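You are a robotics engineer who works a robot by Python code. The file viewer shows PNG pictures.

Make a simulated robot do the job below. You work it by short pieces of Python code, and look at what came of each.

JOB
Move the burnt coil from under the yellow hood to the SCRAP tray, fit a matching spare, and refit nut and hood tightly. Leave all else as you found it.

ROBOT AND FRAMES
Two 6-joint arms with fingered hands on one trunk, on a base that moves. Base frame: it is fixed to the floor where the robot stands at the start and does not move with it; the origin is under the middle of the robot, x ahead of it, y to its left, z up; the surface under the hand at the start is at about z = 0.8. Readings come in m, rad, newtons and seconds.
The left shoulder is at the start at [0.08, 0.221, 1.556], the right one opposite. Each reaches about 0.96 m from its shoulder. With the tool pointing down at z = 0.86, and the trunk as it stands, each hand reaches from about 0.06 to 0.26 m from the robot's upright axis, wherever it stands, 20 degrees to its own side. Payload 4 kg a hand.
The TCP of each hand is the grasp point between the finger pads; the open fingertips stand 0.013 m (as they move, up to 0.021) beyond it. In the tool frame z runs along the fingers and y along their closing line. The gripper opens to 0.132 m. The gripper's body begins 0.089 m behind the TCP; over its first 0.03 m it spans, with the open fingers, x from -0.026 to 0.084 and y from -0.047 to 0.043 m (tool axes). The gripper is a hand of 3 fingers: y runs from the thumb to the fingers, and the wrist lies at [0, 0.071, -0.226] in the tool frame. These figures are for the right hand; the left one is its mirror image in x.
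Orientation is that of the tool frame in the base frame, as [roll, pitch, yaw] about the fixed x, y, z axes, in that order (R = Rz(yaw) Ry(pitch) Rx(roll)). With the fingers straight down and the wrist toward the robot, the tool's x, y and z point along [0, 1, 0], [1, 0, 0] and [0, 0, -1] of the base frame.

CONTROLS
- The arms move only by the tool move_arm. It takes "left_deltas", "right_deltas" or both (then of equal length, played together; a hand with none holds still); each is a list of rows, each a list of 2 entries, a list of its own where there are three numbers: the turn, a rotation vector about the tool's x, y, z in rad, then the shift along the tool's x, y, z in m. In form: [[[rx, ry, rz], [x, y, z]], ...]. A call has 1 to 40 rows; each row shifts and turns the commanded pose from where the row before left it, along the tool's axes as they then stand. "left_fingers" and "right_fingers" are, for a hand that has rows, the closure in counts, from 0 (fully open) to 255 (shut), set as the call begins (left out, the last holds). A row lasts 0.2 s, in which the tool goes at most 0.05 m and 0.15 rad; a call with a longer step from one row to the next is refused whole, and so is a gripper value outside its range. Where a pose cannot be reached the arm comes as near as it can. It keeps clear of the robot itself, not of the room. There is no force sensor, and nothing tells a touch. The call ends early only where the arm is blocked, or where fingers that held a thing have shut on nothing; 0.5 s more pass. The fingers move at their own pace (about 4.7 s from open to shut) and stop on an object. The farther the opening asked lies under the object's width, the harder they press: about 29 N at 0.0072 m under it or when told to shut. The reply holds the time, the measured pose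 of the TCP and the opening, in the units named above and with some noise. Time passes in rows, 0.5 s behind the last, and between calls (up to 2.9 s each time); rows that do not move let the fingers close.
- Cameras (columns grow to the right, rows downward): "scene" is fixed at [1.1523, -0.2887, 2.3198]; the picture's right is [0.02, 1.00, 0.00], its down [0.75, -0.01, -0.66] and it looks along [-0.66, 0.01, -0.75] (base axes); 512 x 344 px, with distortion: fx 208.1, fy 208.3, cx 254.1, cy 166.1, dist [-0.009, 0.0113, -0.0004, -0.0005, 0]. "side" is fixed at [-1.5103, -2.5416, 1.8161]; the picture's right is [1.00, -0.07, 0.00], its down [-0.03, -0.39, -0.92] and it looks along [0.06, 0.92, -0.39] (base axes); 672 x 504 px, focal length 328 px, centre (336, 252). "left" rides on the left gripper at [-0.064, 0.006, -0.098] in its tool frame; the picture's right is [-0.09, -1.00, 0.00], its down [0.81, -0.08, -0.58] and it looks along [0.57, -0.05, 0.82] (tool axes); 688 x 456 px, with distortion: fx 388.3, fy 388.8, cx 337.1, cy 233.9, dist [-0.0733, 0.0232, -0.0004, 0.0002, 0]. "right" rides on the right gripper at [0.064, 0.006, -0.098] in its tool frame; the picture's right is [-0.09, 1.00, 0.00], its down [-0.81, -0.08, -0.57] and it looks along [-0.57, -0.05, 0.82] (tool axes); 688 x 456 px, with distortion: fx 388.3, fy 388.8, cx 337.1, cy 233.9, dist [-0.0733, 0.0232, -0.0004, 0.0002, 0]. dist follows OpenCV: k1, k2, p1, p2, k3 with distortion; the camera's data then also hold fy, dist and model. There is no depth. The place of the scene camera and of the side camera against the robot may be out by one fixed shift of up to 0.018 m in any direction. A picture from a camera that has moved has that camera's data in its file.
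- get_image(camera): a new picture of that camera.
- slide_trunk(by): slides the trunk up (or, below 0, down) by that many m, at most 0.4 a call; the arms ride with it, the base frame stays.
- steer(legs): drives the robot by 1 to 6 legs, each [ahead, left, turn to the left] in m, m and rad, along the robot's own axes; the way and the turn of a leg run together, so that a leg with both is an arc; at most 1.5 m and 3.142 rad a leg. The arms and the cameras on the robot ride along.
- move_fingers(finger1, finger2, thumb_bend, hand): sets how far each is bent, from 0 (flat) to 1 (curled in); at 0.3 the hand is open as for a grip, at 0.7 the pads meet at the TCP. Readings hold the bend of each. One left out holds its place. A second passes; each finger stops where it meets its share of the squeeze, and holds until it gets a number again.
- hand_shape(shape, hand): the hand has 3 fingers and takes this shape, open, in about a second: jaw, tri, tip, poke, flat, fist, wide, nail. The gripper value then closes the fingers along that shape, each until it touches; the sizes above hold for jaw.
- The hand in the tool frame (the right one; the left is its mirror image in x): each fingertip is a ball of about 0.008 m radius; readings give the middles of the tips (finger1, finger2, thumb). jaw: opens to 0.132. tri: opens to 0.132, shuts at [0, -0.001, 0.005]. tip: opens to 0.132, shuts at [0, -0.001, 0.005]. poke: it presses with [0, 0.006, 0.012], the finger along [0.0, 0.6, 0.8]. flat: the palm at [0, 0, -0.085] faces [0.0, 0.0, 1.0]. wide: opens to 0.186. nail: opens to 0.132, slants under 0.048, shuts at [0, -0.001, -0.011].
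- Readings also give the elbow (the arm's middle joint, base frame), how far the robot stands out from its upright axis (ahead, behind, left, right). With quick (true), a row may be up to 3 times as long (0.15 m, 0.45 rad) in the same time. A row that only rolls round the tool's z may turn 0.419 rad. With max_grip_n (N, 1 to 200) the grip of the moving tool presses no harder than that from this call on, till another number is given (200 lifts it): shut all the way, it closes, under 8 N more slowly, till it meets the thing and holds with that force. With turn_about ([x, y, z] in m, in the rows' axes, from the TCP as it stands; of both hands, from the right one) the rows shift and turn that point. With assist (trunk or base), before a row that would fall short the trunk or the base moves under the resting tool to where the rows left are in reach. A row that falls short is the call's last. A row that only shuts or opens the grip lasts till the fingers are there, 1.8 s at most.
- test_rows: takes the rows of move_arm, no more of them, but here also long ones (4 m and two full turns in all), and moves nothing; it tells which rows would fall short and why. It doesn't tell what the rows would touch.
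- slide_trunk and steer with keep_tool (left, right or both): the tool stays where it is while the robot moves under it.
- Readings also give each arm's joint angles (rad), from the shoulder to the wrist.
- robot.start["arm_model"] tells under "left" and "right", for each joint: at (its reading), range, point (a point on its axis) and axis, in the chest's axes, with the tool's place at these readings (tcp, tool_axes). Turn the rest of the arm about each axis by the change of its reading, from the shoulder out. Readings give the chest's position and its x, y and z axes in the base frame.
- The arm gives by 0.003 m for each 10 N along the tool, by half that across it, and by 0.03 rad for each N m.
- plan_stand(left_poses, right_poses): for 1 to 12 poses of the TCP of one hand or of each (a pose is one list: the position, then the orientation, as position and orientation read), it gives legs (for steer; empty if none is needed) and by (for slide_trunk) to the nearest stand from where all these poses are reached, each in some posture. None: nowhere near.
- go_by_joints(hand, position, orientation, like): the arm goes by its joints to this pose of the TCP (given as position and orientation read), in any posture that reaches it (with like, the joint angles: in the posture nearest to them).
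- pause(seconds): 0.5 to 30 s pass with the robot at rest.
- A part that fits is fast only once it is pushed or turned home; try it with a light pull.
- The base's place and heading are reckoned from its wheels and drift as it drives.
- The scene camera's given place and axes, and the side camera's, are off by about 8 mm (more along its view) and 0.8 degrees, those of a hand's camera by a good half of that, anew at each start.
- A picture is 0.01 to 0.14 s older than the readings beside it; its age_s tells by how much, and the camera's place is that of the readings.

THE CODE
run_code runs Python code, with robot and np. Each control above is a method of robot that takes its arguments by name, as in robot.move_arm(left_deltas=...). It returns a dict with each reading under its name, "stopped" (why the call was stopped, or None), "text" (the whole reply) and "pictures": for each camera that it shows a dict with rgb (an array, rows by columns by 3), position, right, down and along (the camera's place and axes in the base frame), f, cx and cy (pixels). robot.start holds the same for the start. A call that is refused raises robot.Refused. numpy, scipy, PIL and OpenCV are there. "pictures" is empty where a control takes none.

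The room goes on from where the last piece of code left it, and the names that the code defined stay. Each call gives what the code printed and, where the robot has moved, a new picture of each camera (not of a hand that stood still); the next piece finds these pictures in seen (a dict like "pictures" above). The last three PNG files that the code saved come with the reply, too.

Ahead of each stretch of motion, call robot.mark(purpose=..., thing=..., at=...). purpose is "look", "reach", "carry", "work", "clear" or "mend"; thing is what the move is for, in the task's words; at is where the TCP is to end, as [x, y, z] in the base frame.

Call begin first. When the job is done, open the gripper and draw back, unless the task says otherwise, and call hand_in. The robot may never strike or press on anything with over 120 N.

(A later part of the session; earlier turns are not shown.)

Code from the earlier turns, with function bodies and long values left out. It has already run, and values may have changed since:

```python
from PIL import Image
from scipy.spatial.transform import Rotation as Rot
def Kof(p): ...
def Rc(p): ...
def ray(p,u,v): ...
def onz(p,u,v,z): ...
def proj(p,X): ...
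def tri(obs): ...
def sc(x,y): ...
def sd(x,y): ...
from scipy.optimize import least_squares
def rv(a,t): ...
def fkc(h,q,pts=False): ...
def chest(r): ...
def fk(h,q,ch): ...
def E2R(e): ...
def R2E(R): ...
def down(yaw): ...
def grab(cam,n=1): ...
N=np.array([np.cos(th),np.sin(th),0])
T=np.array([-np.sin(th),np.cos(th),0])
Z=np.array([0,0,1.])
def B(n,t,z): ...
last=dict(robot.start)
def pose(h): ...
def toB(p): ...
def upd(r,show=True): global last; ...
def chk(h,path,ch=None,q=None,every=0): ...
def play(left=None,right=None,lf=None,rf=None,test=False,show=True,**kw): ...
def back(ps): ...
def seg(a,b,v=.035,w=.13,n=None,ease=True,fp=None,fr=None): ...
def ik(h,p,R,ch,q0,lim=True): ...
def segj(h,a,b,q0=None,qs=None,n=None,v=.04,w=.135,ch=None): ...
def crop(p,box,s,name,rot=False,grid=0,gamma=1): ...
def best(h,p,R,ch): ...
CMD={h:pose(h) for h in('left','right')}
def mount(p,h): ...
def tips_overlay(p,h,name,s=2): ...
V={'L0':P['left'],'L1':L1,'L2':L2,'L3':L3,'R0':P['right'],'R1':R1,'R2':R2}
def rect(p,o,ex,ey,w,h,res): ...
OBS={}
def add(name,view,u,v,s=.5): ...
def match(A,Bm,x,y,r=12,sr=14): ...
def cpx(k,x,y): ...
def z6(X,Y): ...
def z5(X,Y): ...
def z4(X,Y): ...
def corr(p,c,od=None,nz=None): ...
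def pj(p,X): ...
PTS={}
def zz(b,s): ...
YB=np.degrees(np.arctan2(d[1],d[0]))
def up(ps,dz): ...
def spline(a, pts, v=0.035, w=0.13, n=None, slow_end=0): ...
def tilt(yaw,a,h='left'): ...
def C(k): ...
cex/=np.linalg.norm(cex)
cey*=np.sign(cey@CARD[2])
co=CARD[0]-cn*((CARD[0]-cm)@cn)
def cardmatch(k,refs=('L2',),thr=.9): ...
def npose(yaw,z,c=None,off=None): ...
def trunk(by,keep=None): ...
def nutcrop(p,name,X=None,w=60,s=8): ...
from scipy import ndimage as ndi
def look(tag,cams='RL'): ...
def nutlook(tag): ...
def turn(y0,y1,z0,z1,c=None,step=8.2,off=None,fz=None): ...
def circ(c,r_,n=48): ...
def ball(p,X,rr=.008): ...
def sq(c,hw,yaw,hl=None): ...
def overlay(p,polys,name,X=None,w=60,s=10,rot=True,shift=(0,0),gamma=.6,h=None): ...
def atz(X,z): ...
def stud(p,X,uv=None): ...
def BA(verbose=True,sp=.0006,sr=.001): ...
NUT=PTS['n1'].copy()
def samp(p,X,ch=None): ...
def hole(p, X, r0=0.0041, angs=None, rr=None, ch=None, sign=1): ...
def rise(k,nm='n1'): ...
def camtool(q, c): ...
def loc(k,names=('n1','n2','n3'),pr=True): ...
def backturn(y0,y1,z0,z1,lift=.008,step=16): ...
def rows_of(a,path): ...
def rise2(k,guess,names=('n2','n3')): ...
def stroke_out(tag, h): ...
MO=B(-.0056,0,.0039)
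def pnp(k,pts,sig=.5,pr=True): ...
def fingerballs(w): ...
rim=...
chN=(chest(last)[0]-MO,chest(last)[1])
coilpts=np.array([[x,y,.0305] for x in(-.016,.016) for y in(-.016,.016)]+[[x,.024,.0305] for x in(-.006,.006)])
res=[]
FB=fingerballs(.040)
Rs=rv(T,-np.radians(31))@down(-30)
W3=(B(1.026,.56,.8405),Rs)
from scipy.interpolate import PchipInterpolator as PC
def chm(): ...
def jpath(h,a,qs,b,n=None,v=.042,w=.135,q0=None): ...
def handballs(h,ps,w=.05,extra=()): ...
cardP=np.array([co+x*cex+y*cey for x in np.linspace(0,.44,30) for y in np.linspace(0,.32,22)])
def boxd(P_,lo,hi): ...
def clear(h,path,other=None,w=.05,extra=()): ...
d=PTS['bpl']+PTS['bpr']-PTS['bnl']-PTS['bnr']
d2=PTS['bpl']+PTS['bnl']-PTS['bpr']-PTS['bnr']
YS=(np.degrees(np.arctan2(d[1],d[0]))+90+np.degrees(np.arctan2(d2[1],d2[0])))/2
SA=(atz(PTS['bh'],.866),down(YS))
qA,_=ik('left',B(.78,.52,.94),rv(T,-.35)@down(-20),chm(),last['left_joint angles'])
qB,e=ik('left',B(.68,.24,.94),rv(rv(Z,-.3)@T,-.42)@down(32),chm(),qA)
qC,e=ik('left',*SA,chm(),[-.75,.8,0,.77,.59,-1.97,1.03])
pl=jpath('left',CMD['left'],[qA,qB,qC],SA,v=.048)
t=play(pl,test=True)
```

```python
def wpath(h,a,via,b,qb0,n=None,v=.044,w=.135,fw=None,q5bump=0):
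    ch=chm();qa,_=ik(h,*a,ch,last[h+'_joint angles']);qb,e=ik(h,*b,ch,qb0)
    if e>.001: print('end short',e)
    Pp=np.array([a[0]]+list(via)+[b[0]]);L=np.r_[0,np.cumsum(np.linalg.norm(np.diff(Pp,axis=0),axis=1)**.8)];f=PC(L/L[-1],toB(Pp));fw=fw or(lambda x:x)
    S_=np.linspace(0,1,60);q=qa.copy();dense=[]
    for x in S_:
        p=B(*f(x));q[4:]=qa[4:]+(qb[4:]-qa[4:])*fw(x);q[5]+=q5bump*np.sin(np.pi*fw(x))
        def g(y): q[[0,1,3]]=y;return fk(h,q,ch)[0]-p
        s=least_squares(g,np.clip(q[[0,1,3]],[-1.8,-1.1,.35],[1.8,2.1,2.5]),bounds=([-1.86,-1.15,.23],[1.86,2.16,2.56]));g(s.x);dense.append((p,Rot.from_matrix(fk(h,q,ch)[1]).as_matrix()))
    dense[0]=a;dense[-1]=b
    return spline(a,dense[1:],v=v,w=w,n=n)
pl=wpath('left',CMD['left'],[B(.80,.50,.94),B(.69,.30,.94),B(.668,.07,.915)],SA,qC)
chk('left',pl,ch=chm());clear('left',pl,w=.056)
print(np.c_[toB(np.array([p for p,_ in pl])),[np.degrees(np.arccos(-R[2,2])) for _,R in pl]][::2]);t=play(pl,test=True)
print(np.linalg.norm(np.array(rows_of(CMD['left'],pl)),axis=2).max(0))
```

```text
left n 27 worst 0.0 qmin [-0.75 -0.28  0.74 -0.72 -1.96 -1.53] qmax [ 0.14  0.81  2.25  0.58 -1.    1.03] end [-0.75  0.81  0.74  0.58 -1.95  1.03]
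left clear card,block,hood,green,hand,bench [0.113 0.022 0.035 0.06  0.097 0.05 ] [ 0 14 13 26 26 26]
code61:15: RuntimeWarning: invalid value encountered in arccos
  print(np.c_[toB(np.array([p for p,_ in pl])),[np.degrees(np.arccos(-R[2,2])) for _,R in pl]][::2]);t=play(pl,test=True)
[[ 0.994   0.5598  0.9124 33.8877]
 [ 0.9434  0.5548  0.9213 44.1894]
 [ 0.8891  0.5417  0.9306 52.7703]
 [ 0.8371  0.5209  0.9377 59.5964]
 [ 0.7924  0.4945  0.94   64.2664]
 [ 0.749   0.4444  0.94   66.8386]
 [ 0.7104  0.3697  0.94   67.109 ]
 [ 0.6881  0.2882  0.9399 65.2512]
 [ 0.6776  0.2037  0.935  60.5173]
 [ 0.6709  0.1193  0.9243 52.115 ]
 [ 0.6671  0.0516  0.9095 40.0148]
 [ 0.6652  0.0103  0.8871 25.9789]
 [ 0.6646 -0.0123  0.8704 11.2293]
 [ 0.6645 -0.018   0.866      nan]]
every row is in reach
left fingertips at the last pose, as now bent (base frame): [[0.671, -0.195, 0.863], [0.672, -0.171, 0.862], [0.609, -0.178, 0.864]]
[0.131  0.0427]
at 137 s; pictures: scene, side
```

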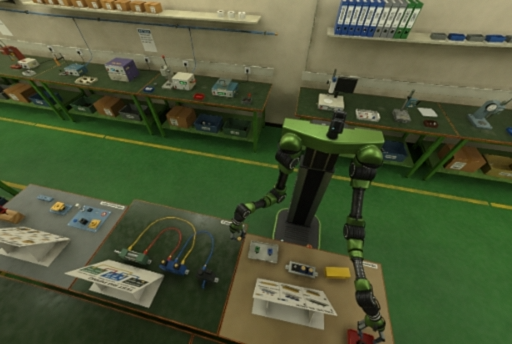

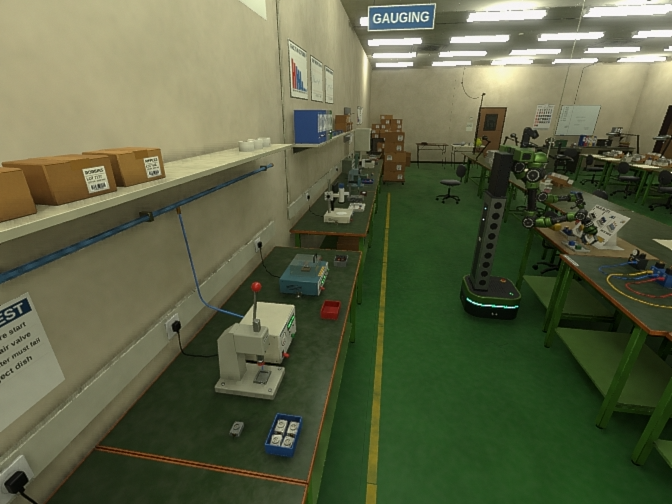

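```python
def wpath(h,a,via,b,qb0,n=None,v=.044,w=.135,fw=None,f5=None):
    ch=chm();qa,_=ik(h,*a,ch,last[h+'_joint angles']);qb,e=ik(h,*b,ch,qb0)
    if e>.001: print('end short',e)
    Pp=np.array([a[0]]+list(via)+[b[0]]);L=np.r_[0,np.cumsum(np.linalg.norm(np.diff(Pp,axis=0),axis=1)**.8)];f=PC(L/L[-1],toB(Pp));fw=fw or(lambda x:x);f5=f5 or fw
    S_=np.linspace(0,1,60);q=qa.copy();dense=[]
    for x in S_:
        p=B(*f(x));q[4:]=qa[4:]+(qb[4:]-qa[4:])*fw(x);q[5]=qa[5]+(qb[5]-qa[5])*f5(x)
        def g(y): q[[0,1,3]]=y;return fk(h,q,ch)[0]-p
        s=least_squares(g,np.clip(q[[0,1,3]],[-1.8,-1.1,.35],[1.8,2.1,2.5]),bounds=([-1.86,-1.15,.23],[1.86,2.16,2.56]));g(s.x);dense.append((p,Rot.from_matrix(fk(h,q,ch)[1]).as_matrix()))
    dense[0]=a;dense[-1]=b
    return spline(a,dense[1:],v=v,w=w,n=n)
def showp(pl,k=2): print(np.c_[toB(np.array([p for p,_ in pl])),[np.degrees(np.arccos(min(1,-R[2,2]))) for _,R in pl],[np.degrees(R2E(R)[2]) for _,R in pl]][::k].round(3))
pl=wpath('left',CMD['left'],[B(.83,.51,.935),B(.735,.30,.935),B(.69,.07,.915)],SA,qC,fw=lambda x:x**2.5,f5=lambda x:1-(1-x)**3)
chk('left',pl,ch=chm());clear('left',pl,w=.056);showp(pl);t=play(pl,test=True)
print(np.linalg.norm(np.array(rows_of(CMD['left'],pl)),axis=2).max(0))
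```

```text
left n 26 worst 0.0 qmin [-0.75  0.07  0.74 -0.73 -1.97 -1.56] qmax [ 0.1   0.81  2.05  0.58 -1.06  1.03] end [-0.75  0.81  0.74  0.58 -1.95  1.03]
left clear card,block,hood,green,hand,bench [0.093 0.008 0.048 0.06  0.097 0.05 ] [ 6 14  9 25 25 25]
[[  0.984   0.559   0.914  31.597 -30.149]
 [  0.901   0.544   0.928  31.728 -20.26 ]
 [  0.825   0.507   0.935  30.833  -8.64 ]
 [  0.78    0.435   0.935  32.135  -1.09 ]
 [  0.751   0.355   0.935  35.47    3.764]
 [  0.728   0.273   0.935  40.483  11.44 ]
 [  0.712   0.19    0.93   44.833  20.826]
 [  0.7     0.121   0.923  46.026  30.641]
 [  0.691   0.072   0.915  43.806  41.323]
 [  0.682   0.037   0.904  38.061  53.491]
 [  0.674   0.012   0.889  29.048  66.524]
 [  0.668  -0.007   0.874  17.653  78.291]
 [  0.665  -0.017   0.867   3.598  84.536]]
every row is in reach
left fingertips at the last pose, as now bent (base frame): [[0.671, -0.195, 0.863], [0.672, -0.171, 0.862], [0.609, -0.178, 0.864]]
[0.1309 0.0427]
at 137 s; pictures: scene, side
```

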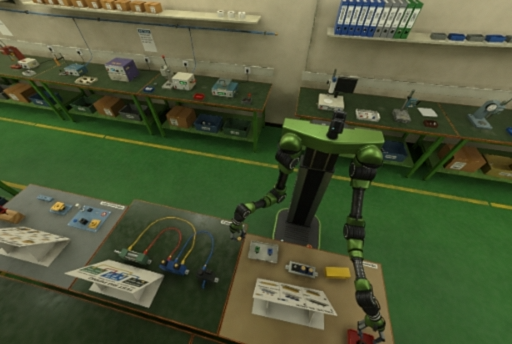

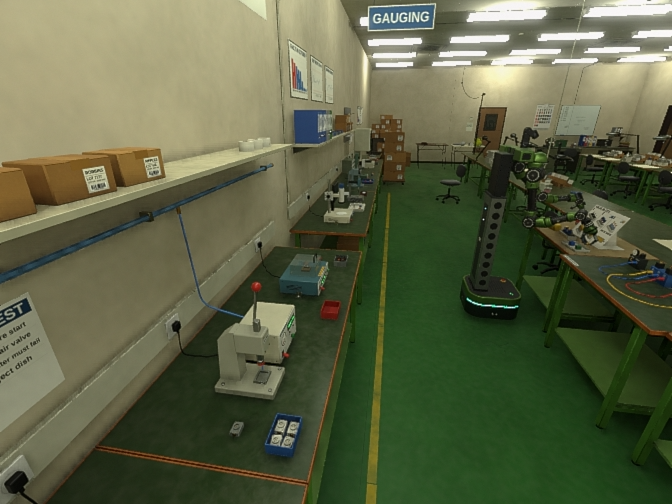

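```python
pl=wpath('left',CMD['left'],[B(.85,.51,.945),B(.76,.30,.957),B(.70,.06,.93)],SA,qC,fw=lambda x:x**2.5,f5=lambda x:1-(1-x)**3)
chk('left',pl,ch=chm());clear('left',pl,w=.056);t=play(pl,test=True)
m=np.linalg.norm(np.array(rows_of(CMD['left'],pl)),axis=2).max(0);print(m)
cb=min((boxd(handballs('left',p,.056)[0],[.645,-.037,.79],[.69,.001,.834])-handballs('left',p,.056)[1]).min() for p in pl);print('blue',cb)
if 'every row' in t['text'] and cb>.012:
    robot.mark(purpose="reach",thing="matching spare coil",at=atz(PTS['bh'],.832).tolist())
    r=play(pl,lf=150)
    look('32');crop(V['L32'],(200,0,480,260),4,'a.png',grid=10,gamma=.6)
```

```text
left n 26 worst 0.0 qmin [-0.75  0.13  0.74 -0.73 -1.97 -1.56] qmax [ 0.1   0.81  2.03  0.58 -1.06  1.03] end [-0.75  0.81  0.74  0.58 -1.95  1.03]
left clear card,block,hood,green,hand,bench [0.083 0.022 0.074 0.06  0.097 0.05 ] [ 6 14  9 25 25 25]
every row is in reach
left fingertips at the last pose, as now bent (base frame): [[0.671, -0.195, 0.863], [0.672, -0.171, 0.862], [0.609, -0.178, 0.864]]
[0.1318 0.043 ]
blue 0.015088273117685538
left B [ 0.6658 -0.0201  0.8685] rpy [-179.8    0.3   85.8] w 0.0542 bend [0.54, 0.54, 0.54] q [-0.747, 0.812, 0.0, 0.74, 0.586, -1.951, 1.025]
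right B [ 0.6577 -0.2389  0.9067] rpy [-179.9   18.  -152.3] w 0.0167 bend [0.68, 0.68, 0.63] q [0.644, 0.014, 0.0, 2.04, 0.108, -1.302, -2.815]
t 143.4 chest [0.233, 0.1538, 1.3705] base [0.2274, 0.1577, -0.239]
left err mm [ 1.4 -2.2  2.5] rot deg [-0.32  0.15  0.12]
at 143 s; pictures: scene, left, side, a.png
```

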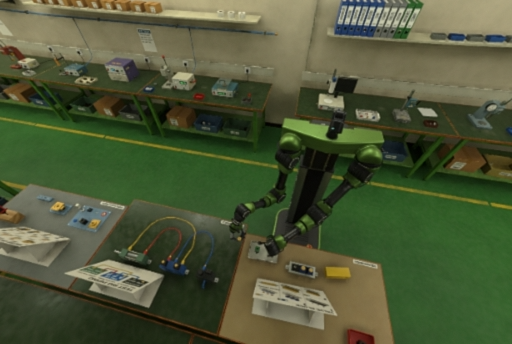

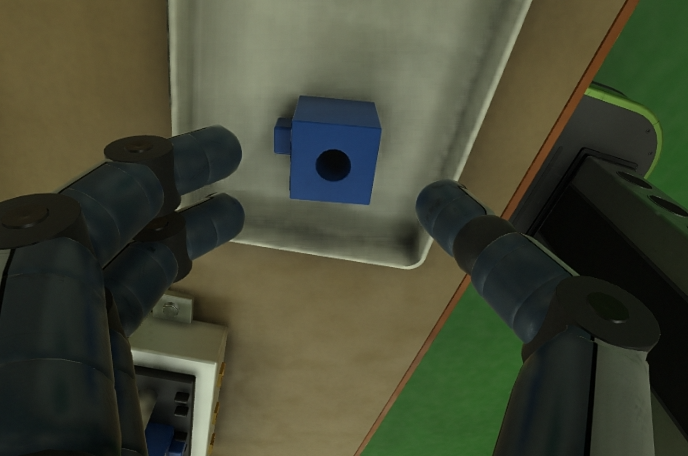

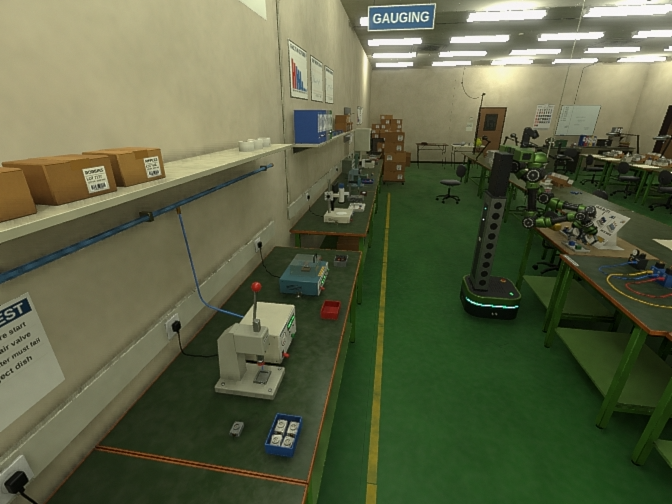

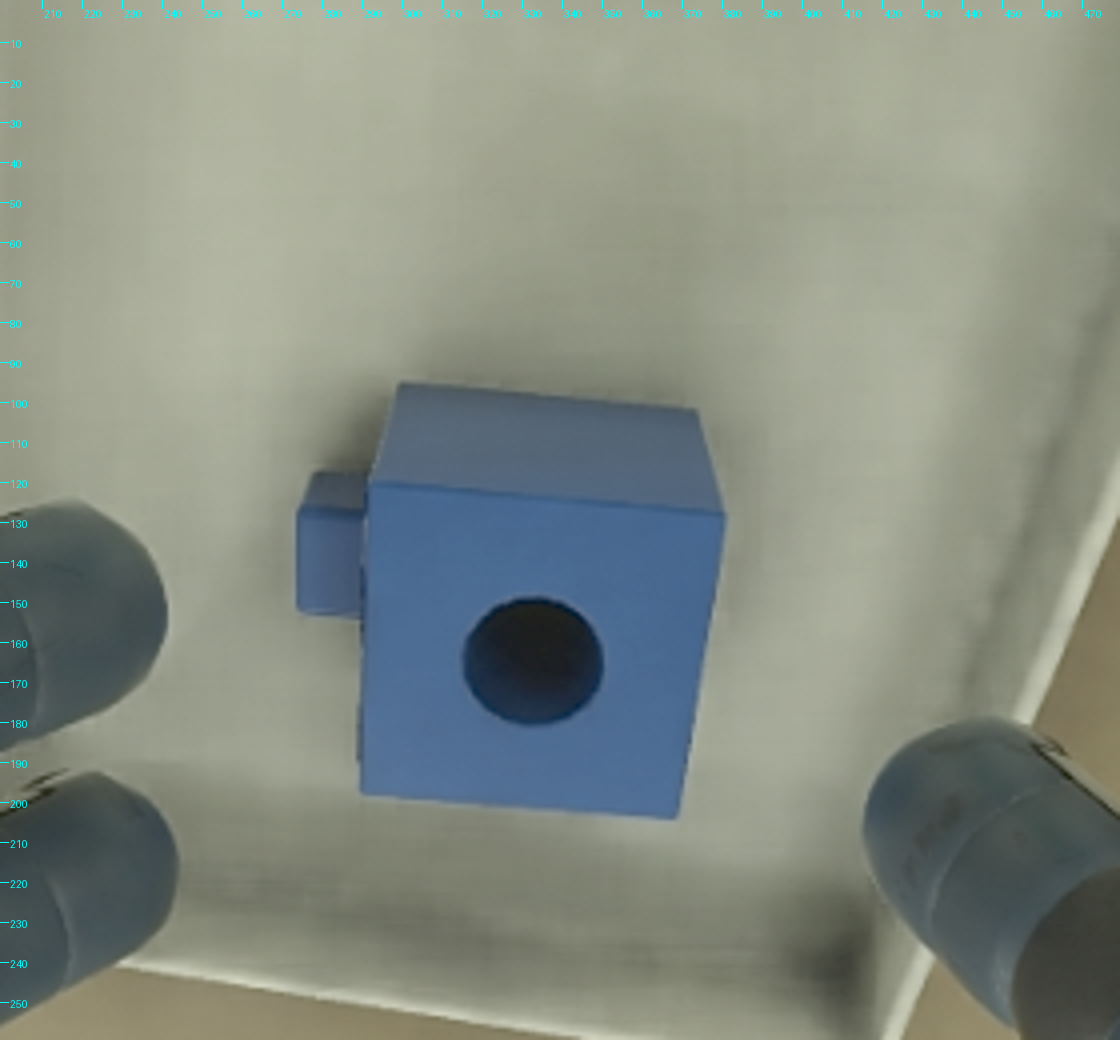

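```python
za=zz((200,0),4)
q,(tp,tR)=pnp('L32',[('bh',za(533.5,662)),('bpr',za(370,483)),('bnr',za(726,513)),('bnl',za(678,820)),('bpl',za(360,793)),('tabRf',(195,297))])
def fitcube(p,X,R,s=.032,hgt=.032,rh=.0064,free=(0,1,2,3,4,5),srch=(6,3,2,2),near=(-1,0)):
    # X: centre of top face, R: axes like the tool's (z down)
    a=p['rgb'].astype(float);a=np.sqrt(a);h=s/2;t=np.linspace(-.75,.75,14)
    M=[];Tn=[]
    for u in t:
        for P_,d in[([u*h,h,0],[1,0,0]),([u*h,-h,0],[1,0,0]),([h,u*h,0],[0,1,0]),([-h,u*h,0],[0,1,0]),([-h,u*h,hgt],[0,1,0]),([-h,-h,hgt*(u+1)/2],[0,0,1]),([-h,h,hgt*(u+3)/4],[0,0,1])]: M.append(P_);Tn.append(d)
    for k in np.linspace(0,2*np.pi,28,endpoint=False): M.append([rh*np.cos(k),rh*np.sin(k),0]);Tn.append([-np.sin(k),np.cos(k),0])
    M=np.array(M);Tn=np.array(Tn,float);x=np.zeros(6)
    def W(x,M): return X+x[:3]+M@(R@Rot.from_rotvec(x[3:]).as_matrix()).T
    for sr in srch:
        uv=pj(p,W(x,M));d=pj(p,W(x,M+Tn*1e-4))-uv;nn=np.c_[-d[:,1],d[:,0]];nn/=np.linalg.norm(nn,axis=1)[:,None];o=np.arange(-sr,sr+.01,.1)
        G=uv[:,None]+nn[:,None]*o[None,:,None];g=sum(np.gradient(ndi.map_coordinates(ndi.gaussian_filter(a[...,c],.6),[G[...,1],G[...,0]],order=3),axis=1)**2 for c in range(3))
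        E=uv+nn*o[g.argmax(1)][:,None]
        def f(y):
            x_=x.copy();x_[list(free)]=y;return((pj(p,W(x_,M))-E)*nn).sum(1)/.3
        sol=least_squares(f,x[list(free)],loss='cauchy',x_scale=.001);x[list(free)]=sol.x
    print('median res px',np.median(np.abs(sol.fun*.3)).round(2))
    return X+x[:3],R@Rot.from_rotvec(x[3:]).as_matrix()
Xs,Rs_=fitcube(q,PTS['bh'],down(YS));print(toB(Xs),np.degrees(R2E(Rs_)))
Xs,Rs_=fitcube(q,PTS['bh'],down(YS),free=(0,1,5));print(toB(Xs),np.degrees(R2E(Rs_)),'in tool',tR.T@(Xs-tp))
CMD['left']=(tp,tR);SG=(Xs-.002*Z,Rs_)
pl=seg(CMD['left'],SG,n=4);chk('left',pl,ch=chm())
if np.linalg.norm(Xs-PTS['bh'])<.002:
    robot.mark(purpose="reach",thing="matching spare coil",at=SG[0].tolist())
    r=play(pl,lf=165);r=play([SG]*2,lf=255)
    look('33','L');print(last['left_fingertips']);crop(V['L33'],(230,110,440,300),5,'a.png',grid=10,gamma=.6)
```

```text
L32 shift [-0.4 -0.5  0.8] [ 0.8 -0.9 -1.6] res [ 0.1 -0.1  0.3 -0.3 -0.1  0.8 -0.2 -0.3  0.6 -0.3 -1.7  0.5] tool [ 0.666  -0.0207  0.8687] tool-cmd [ 1.5 -2.7  2.7]
median res px 0.29
[ 0.6646 -0.018   0.8339] [-179.7889   -0.5655   85.805 ]
median res px 0.44
[ 0.6645 -0.0179  0.8339] [180.       0.      85.4194] in tool [ 0.0031 -0.0008  0.0348]
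left n 4 worst 0.0 qmin [-0.75  0.81  0.6   0.56 -1.95  0.96] qmax [-0.75  0.83  0.73  0.59 -1.86  1.02] end [-0.75  0.83  0.6   0.56 -1.86  0.96]
left B [ 0.6638 -0.0153  0.8317] rpy [179.7   0.1  85.8] w 0.0462 bend [0.56, 0.56, 0.56] q [-0.749, 0.836, 0.0, 0.583, 0.555, -1.838, 0.951]
right B [ 0.6577 -0.2389  0.9066] rpy [-179.9   18.  -152.2] w 0.0163 bend [0.68, 0.69, 0.63] q [0.644, 0.014, 0.0, 2.04, 0.108, -1.302, -2.815]
t 144.8 chest [0.2331, 0.1537, 1.3705] base [0.2274, 0.1577, -0.239]
left err mm [-0.7  2.6 -0.2] rot deg [-0.07 -0.28  0.41]
left B [ 0.6639 -0.0153  0.8317] rpy [179.7   0.1  85.8] w 0.0296 bend [0.62, 0.62, 0.61] q [-0.749, 0.836, 0.0, 0.585, 0.555, -1.838, 0.951]
right B [ 0.6578 -0.239   0.9066] rpy [-179.9   18.  -152.2] w 0.0148 bend [0.68, 0.69, 0.64] q [0.644, 0.014, 0.0, 2.04, 0.108, -1.302, -2.815]
t 146.4 chest [0.2331, 0.1537, 1.3705] base [0.2274, 0.1577, -0.239]
left err mm [-0.6  2.5 -0.2] rot deg [-0.06 -0.34  0.41]
[[-0.0126, 0.0218, 0.005], [0.0116, 0.0219, 0.0051], [0.0005, -0.0205, 0.0032]]
at 146 s; pictures: scene, left, side, a.png
```

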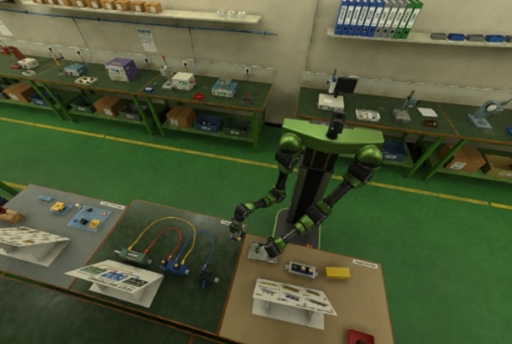

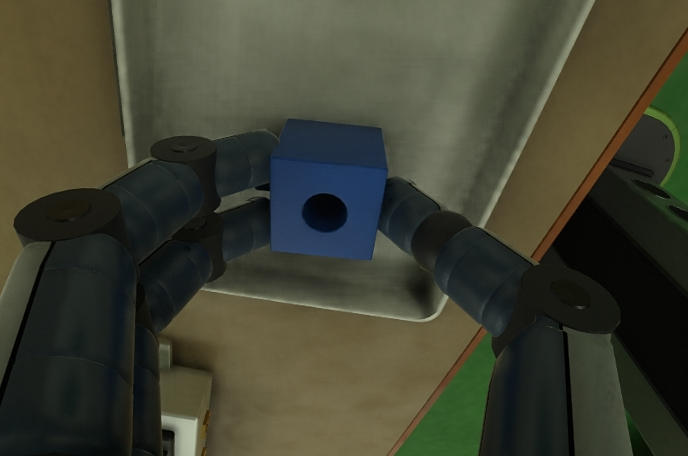

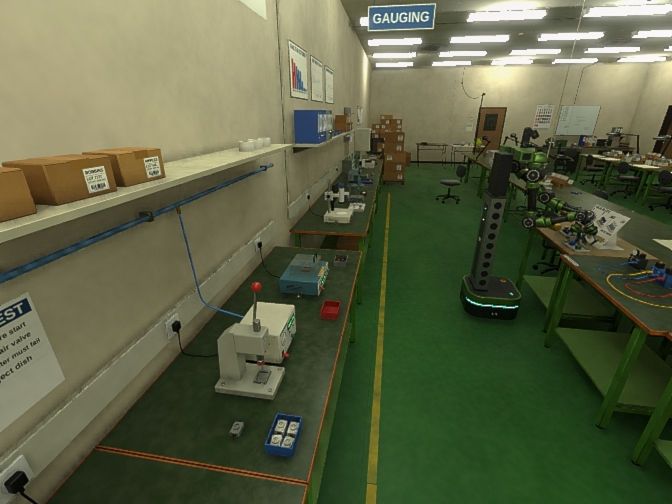

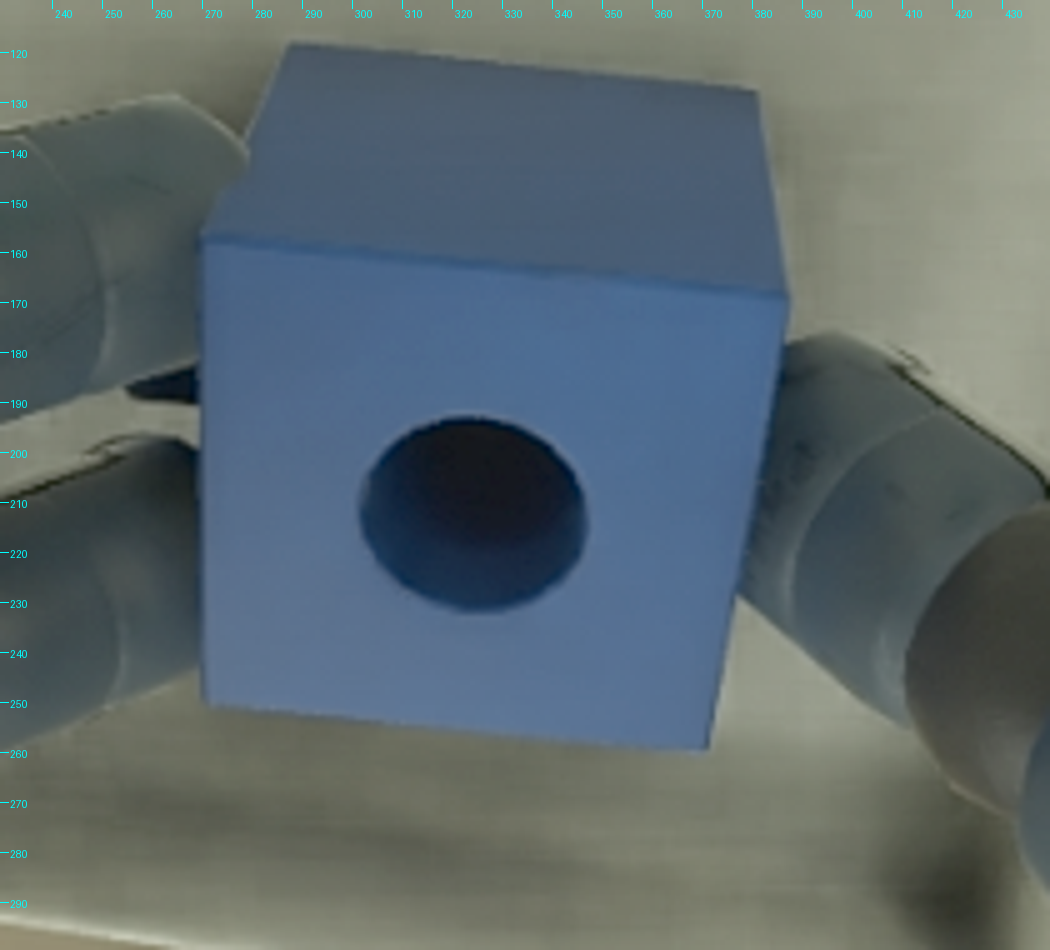

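```python
FA=(atz(NUT,.921),down(YB-180))
robot.mark(purpose="carry",thing="matching spare coil",at=atz(NUT,.864).tolist())
r=trunk(.165)
a=CMD['left']
pl=spline(a,[(B(.678,-.012,.975),down(30)),(B(.695,.02,.96),down(-25)),(B(.72,.10,.94),down(-75)),FA])
Rw=(B(.655,.0,.92),tilt(229,12,'right'))
n0=len(pl)-9;pr=[CMD['right']]*n0+seg(CMD['right'],Rw,n=11)
chk('left',pl,ch=chm());chk('right',pr,ch=chm());CE=[([0,0,.015],.026)]
clear('left',pl+[pl[-1]]*2,pr,.029,CE);clear('right',pr,pl,.016)
for h,p_ in(('left',pl),('right',pr)): print(np.linalg.norm(np.array(rows_of(CMD[h],p_)),axis=2).max(0))
t=play(pl,pr,test=True)
```

```text
left B [ 0.6651 -0.0173  0.996 ] rpy [179.9  -0.1  85.7] w 0.0296 bend [0.62, 0.62, 0.61] q [-0.747, 0.84, 0.0, 0.578, 0.555, -1.841, 0.949]
right B [ 0.6563 -0.2404  1.0701] rpy [-179.9   18.  -152.2] w 0.0164 bend [0.68, 0.68, 0.63] q [0.644, 0.012, 0.0, 2.04, 0.11, -1.302, -2.817]
t 149.0 chest [0.2318, 0.1536, 1.5345] base [0.2274, 0.1577, -0.239]
left meas-CMD [ 0.6  0.6 -0.9]
right meas-CMD [-3.7 -0.4  0.1]
left n 27 worst 0.0224 qmin [-0.86  0.27  0.23 -0.7  -1.89 -2.42] qmax [-0.6   1.01  1.31  0.53 -1.02  0.88] end [-0.6   0.27  1.31 -0.44 -1.02 -2.42]
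right n 29 worst 0.0 qmin [-0.02 -0.21  1.85 -0.2  -1.32 -2.82] qmax [ 0.64  0.02  2.05  0.11 -0.94 -2.52] end [-0.02 -0.21  1.85 -0.2  -0.94 -2.52]
left clear card,block,hood,green,hand,bench [0.11  0.003 0.171 0.12  0.063 0.082] [26 26 26  9 28 26]
right clear card,block,hood,green,hand,bench [0.192 0.112 0.323 0.101 0.063 0.102] [28 28 28 26 28 28]
[0.1269 0.0171]
[0.0381 0.0283]
left hand would fall short: row 3, 4, 5, 6, 7, 8, 9, 15, 16, 17, 18, 19, 20, 21, 22, 23, 24, 25, 26, 27 (row 3: the arm is stretched; short by 0.005 m and 0.122 rad; another posture of the arm reaches the last pose; with assist the robot looks for a place from which the rows are in reach)
right hand would fall short: row 26, 27 (row 26: the arm would meet the other arm; short by 0.003 m and 0.0 rad; the last pose is in reach with the trunk moved by -0.1 m; with assist the robot looks for a place from which the rows are in reach)
left fingertips at the last pose, as now bent (base frame): [[0.734, -0.006, 0.916], [0.729, -0.029, 0.916], [0.773, -0.028, 0.918]]
right fingertips at the last pose, as now bent (base frame): [[0.619, -0.159, 0.913], [0.634, -0.141, 0.919], [0.649, -0.17, 0.917]]
at 149 s; pictures: scene, right, left, side
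```

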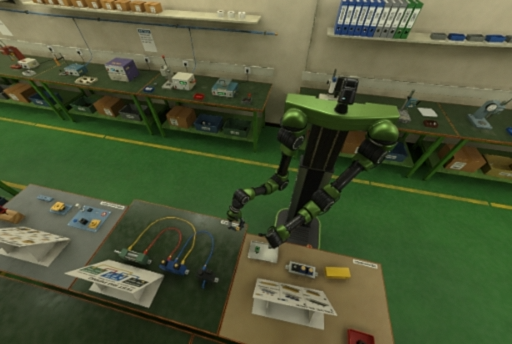

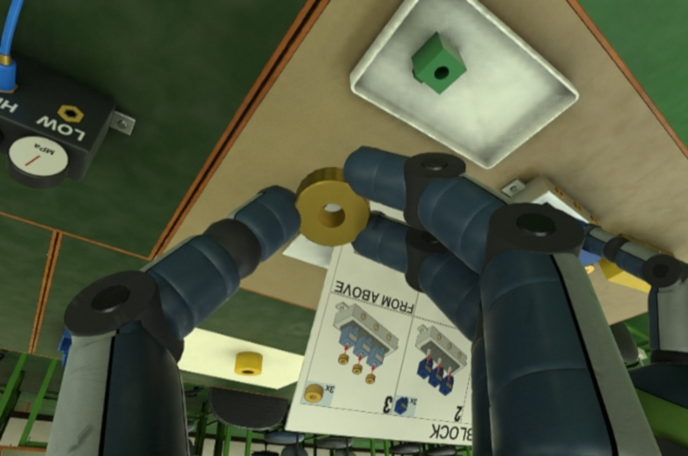

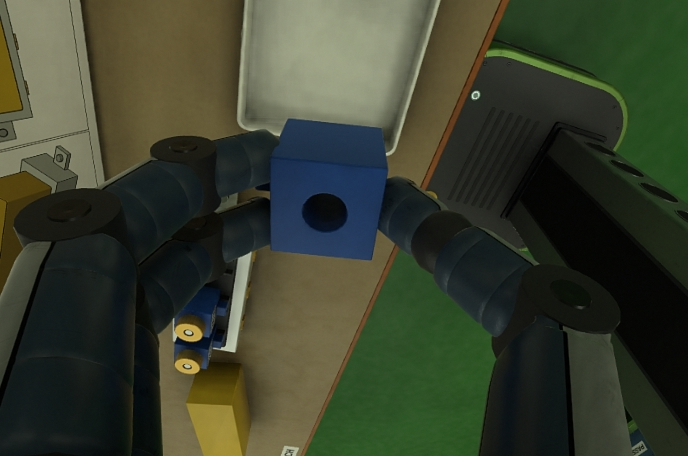

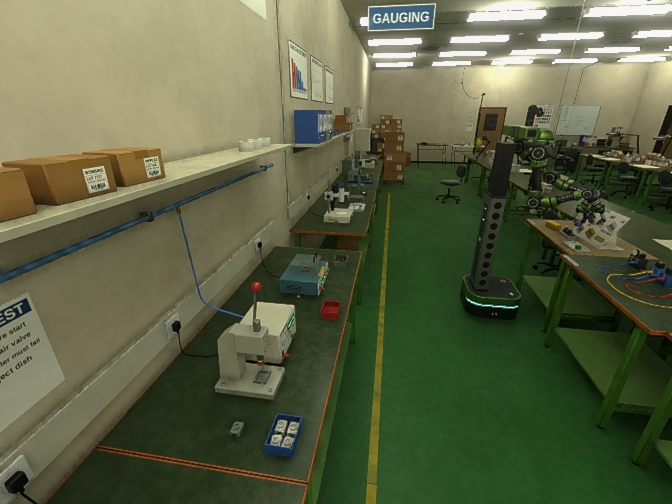

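```python
pl=spline(a,[(B(.675,.05,.965),down(30)),(B(.695,.095,.95),down(-25)),(B(.72,.137,.937),down(-75)),FA])
Rw=(B(.66,-.025,.92),tilt(233,14,'right'))
n0=len(pl)-11;pr=[CMD['right']]*n0+seg(CMD['right'],Rw,n=11)
chk('left',pl,ch=chm(),every=3);chk('right',pr,ch=chm())
clear('left',pl,pr,.029,CE)
t=play(pl,pr,test=True)
if 'every row' in t['text']:
    robot.mark(purpose="carry",thing="matching spare coil",at=atz(NUT,.864).tolist())
    r=play(pl,pr);look('34')
    crop(V['L34'],(230,0,440,270),4,'a.png',grid=10,gamma=.5);nutcrop(C('R34'),'b.png',w=90,s=6)
```

```text
0 [-0.75  0.84  0.57  0.53 -1.88  0.89] 0.0
   3 [-0.74  0.87  0.47  0.32 -1.97  0.49] 0.0
   6 [-0.75  0.87  0.44  0.06 -2.01  0.09] 0.0015
   9 [-0.76  0.81  0.52 -0.2  -2.01 -0.3 ] 0.0045
   12 [-0.77  0.68  0.76 -0.44 -1.99 -0.72] 0.0
   15 [-0.77  0.57  0.93 -0.61 -1.85 -1.1 ] 0.0
   18 [-0.75  0.46  1.09 -0.69 -1.65 -1.46] 0.0
   21 [-0.71  0.37  1.22 -0.67 -1.4  -1.81] 0.0
   24 [-0.64  0.3   1.3  -0.55 -1.14 -2.19] 0.0
left n 27 worst 0.0045 qmin [-0.77  0.27  0.44 -0.7  -2.01 -2.42] qmax [-0.6   0.87  1.31  0.53 -1.02  0.89] end [-0.6   0.27  1.31 -0.44 -1.02 -2.42]
right n 27 worst 0.0 qmin [ 0.11 -0.2   1.83 -0.01 -1.32 -2.84] qmax [ 0.64  0.02  2.04  0.11 -0.9  -2.76] end [ 0.11 -0.2   1.83 -0.01 -0.9  -2.76]
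left clear card,block,hood,green,hand,bench [0.11  0.003 0.171 0.138 0.095 0.082] [26 26 26  0  0 26]
every row is in reach
left fingertips at the last pose, as now bent (base frame): [[0.734, -0.006, 0.916], [0.729, -0.029, 0.916], [0.773, -0.028, 0.918]]
right fingertips at the last pose, as now bent (base frame): [[0.618, -0.185, 0.913], [0.632, -0.166, 0.919], [0.648, -0.194, 0.918]]
left B [0.7355 0.1604 0.9211] rpy [-179.7   -0.1 -103.3] w 0.0288 bend [0.62, 0.62, 0.61] q [-0.595, 0.272, 0.0, 1.302, -0.449, -1.012, -2.405]
right B [ 0.6596 -0.0256  0.9213] rpy [-179.9   14.  -127.3] w 0.017 bend [0.68, 0.68, 0.63] q [0.108, -0.197, 0.0, 1.822, -0.019, -0.888, -2.747]
t 155.0 chest [0.2329, 0.1555, 1.5358] base [0.2274, 0.1577, -0.239]
left err mm [-0.3  1.4  0.1] rot deg [-0.05 -0.26  0.31]
right err mm [-0.4 -0.6  1.3] rot deg [-0.05 -0.07 -0.33]
at 155 s; pictures: scene, right, left, side, a.png, b.png
```

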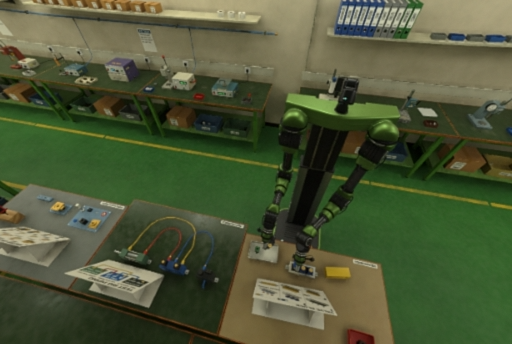

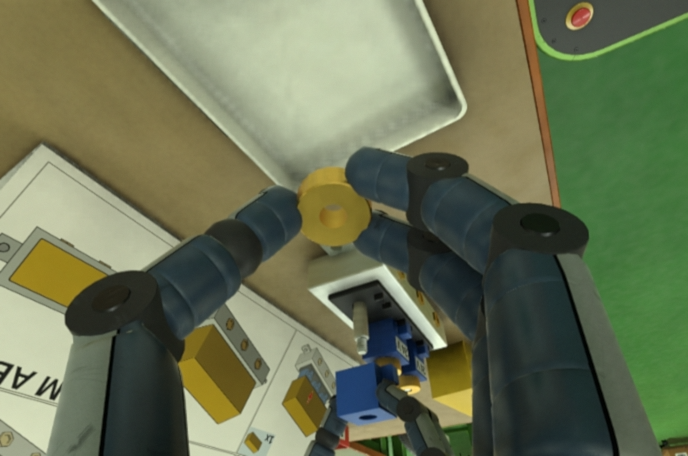

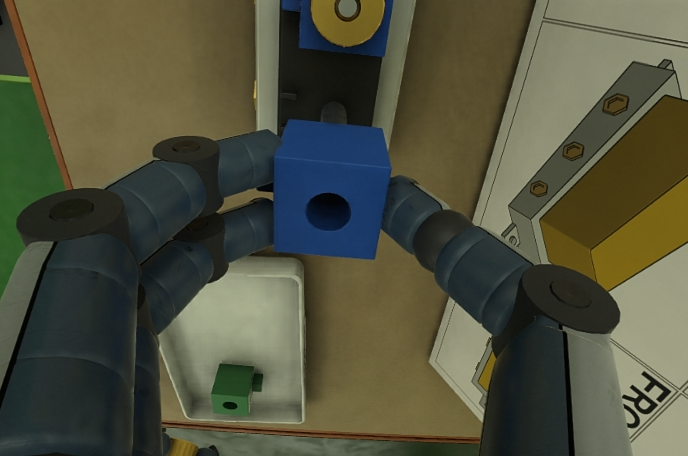

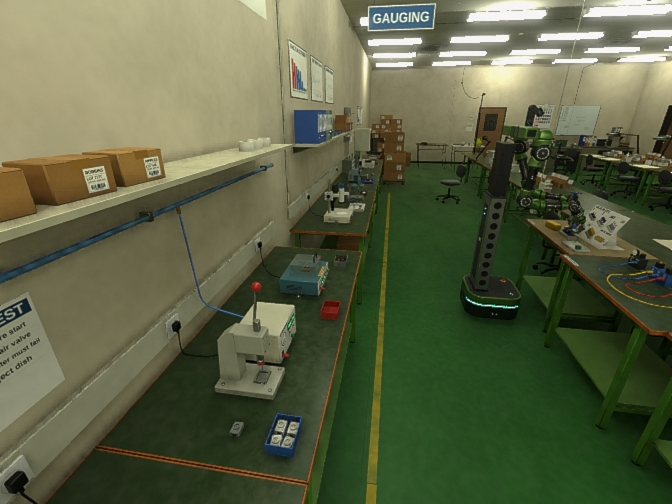

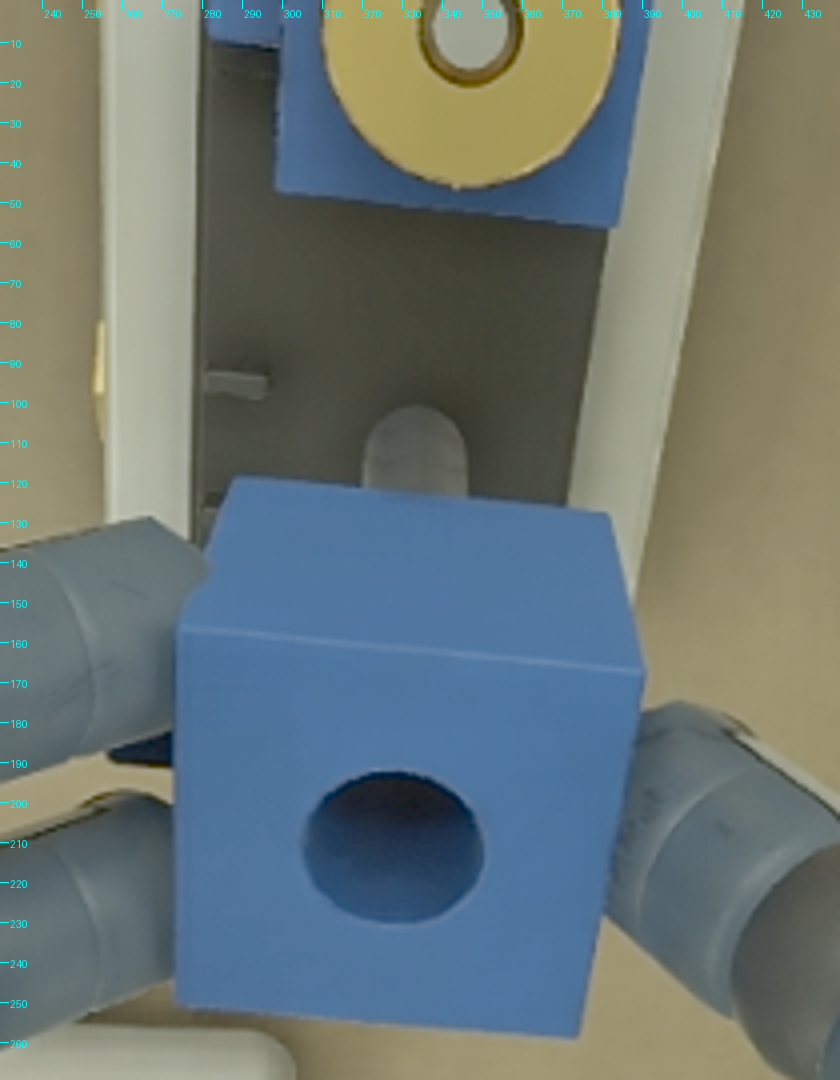

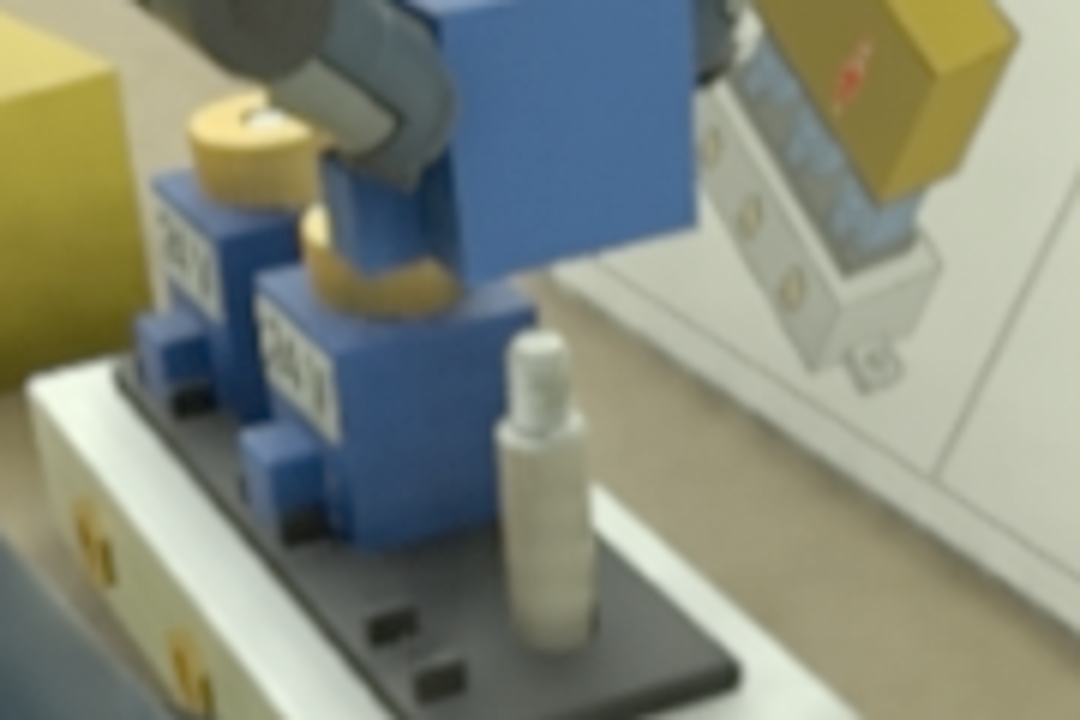

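```python
def cardpts_for(k):
    cardmatch(k,('L2','L3'),thr=.92);return [(n,np.array(o[k][:2])) for n,o in OBS.items() if k in o and n in PTS and n[0] in'cd']
za=zz((230,0),4)
q,(tp,tR)=pnp('L34',[('n2',za(471.5,29)),('mfr',za(276,190)),('mbr',za(618,228)),('gh',(230.5,405.5))]+cardpts_for('L34'))
Xc,Rcb=fitcube(q,tp+tR@[0,0,-.002],tR)
def rep(Xc,Rcb):
    print('top off',(toB(Xc-NUT)*1000).round(1),'bottom off',(toB(Xc+.032*Rcb[:,2]-NUT)*1000).round(1),'rot vs ideal',np.degrees(toB(Rot.from_matrix(Rcb@down(76.25-180).T).as_rotvec())).round(2))
rep(Xc,Rcb);print('in tool',tR.T@(Xc-tp),np.degrees(Rot.from_matrix(tR.T@Rcb).as_rotvec()))
for k in('L27','L33'):
    p=C(k);t_,R_=camtool(p,'L');X_,Q_=fitcube(p,t_+R_@[0,0,-.002],R_);print(k,'in tool',R_.T@(X_-t_),np.degrees(Rot.from_matrix(R_.T@Q_).as_rotvec()),'tilt',np.degrees(toB(Q_[:,2]))[:2])
    if k=='L27': rep(X_,Q_)
def cube(X,R,h=.016):
    c=lambda z:np.array([X+R@np.array([a*h,b*h,z]) for a,b in[(1,1),(1,-1),(-1,-1),(-1,1),(1,1)]])
    return [c(0),c(.032),np.array([X+R@[.0064*np.cos(k),.0064*np.sin(k),.032] for k in np.linspace(0,6.29,30)])]
tube=[circ(NUT,.0034),circ(atz(NUT,.8337),.006),sq(atz(PTS['n2'],.8657),.016,YB)]
overlay(C('R34'),cube(Xc,Rcb)+tube,'a.png',w=70,h=80,s=7)
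```

```text
L34 matches 4
L34 shift [0.6 0.1 0.5] [-0.3 -0.9 -1.6] res [-0.2 -0.4  0.7 -0.4 -0.2  0.5 -0.1 -0.3  1.2 -0.8 -1.1  1.  -1.1  2.1  0.5 -0.1] tool [0.7352 0.1598 0.9211] tool-cmd [-0.7  0.9  0.1]
median res px 0.19
top off [-1.   0.7 47.5] bottom off [-0.4  0.  15.5] rot vs ideal [-1.2  -1.1   0.71]
in tool [ 0.0001  0.0003 -0.003 ] [ 0.8296  1.1507 -0.3166]
median res px 0.21
L27 in tool [ 0.0009  0.0012 -0.0018] [0.8026 0.4671 0.3114] tilt [ 0.7473 -0.067 ]
top off [ -0.7   1.1 -11.6] bottom off [ -0.3   1.1 -43.6] rot vs ideal [-0.08 -0.75  1.95]
median res px 0.2
L33 in tool [ 0.0008  0.0013 -0.003 ] [ 1.5365 -0.5809 -0.0619] tilt [-1.2146 -0.8641]
at 155 s; pictures: a.png
```

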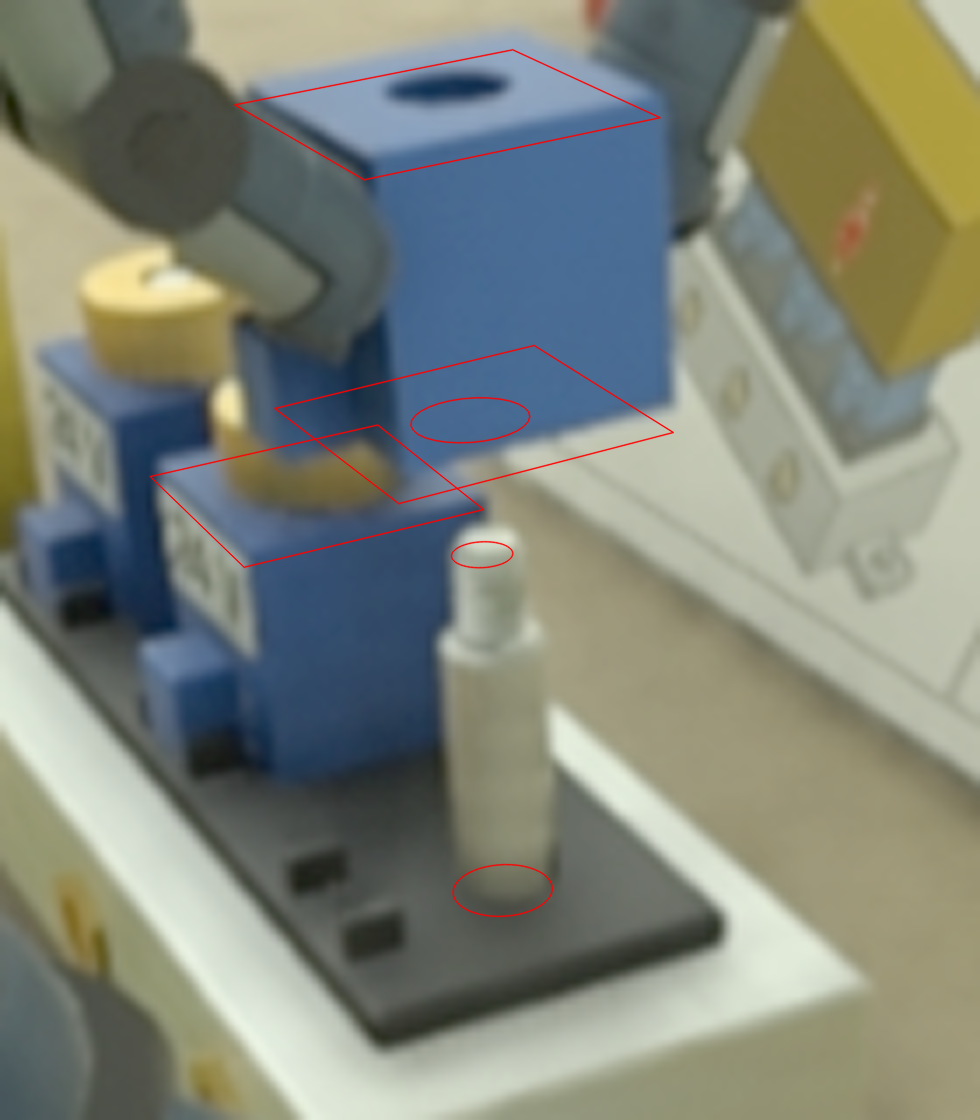

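```python
FC=(CMD['left'][0]+B(.0003,-.0003,0),rv(Z,np.radians(-.6))@rv(N,np.radians(.2))@rv(T,np.radians(.3))@CMD['left'][1])
def fz(z): return (atz(FC[0],z),FC[1])
robot.mark(purpose="carry",thing="matching spare coil",at=fz(.862)[0].tolist())
r=play([fz(z) for z in(.917,.910,.904,.899,.895,.891,.887)])
look('35');e=pose('left')[0]-CMD['left'][0]
overlay(C('R35'),tube,'a.png',w=70,h=70,s=6)
if not r['stopped'] and e[2]<.002 and np.linalg.norm(e)<.003 and np.abs(V['L35']['rgb'][150:265,270:395].astype(float)-V['L34']['rgb'][150:265,270:395]).mean()<12:
    r=play([fz(z) for z in(.882,.876,.871,.867,.864,.862)])
    look('36');overlay(C('R36'),tube,'b.png',w=70,h=70,s=7);crop(V['L36'],(230,20,440,280),4,'c.png',grid=10,gamma=.5)
```

```text
left B [0.7341 0.1594 0.8883] rpy [ 180.     0.3 -103.9] w 0.0287 bend [0.62, 0.63, 0.61] q [-0.595, 0.293, 0.0, 1.175, -0.476, -0.92, -2.363]
right B [ 0.6593 -0.0257  0.9213] rpy [-179.9   14.1 -127.4] w 0.017 bend [0.68, 0.68, 0.63] q [0.108, -0.199, 0.0, 1.822, -0.019, -0.887, -2.747]
t 156.8 chest [0.2328, 0.1554, 1.5358] base [0.2274, 0.1577, -0.239]
left err mm [-2.   0.8  1.3] rot deg [ 0.14 -0.26  0.28]
left B [0.7348 0.1595 0.8627] rpy [ 180.     0.3 -103.9] w 0.0287 bend [0.62, 0.63, 0.61] q [-0.597, 0.316, 0.0, 1.066, -0.511, -0.845, -2.309]
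right B [ 0.6593 -0.0257  0.9213] rpy [-179.9   14.1 -127.3] w 0.017 bend [0.68, 0.68, 0.63] q [0.108, -0.199, 0.0, 1.822, -0.019, -0.887, -2.747]
t 158.3 chest [0.2327, 0.1553, 1.5358] base [0.2274, 0.1577, -0.239]
left err mm [-1.3  0.8  0.7] rot deg [ 0.14 -0.26  0.28]
at 158 s; pictures: scene, left, side, a.png, b.png, c.png
```

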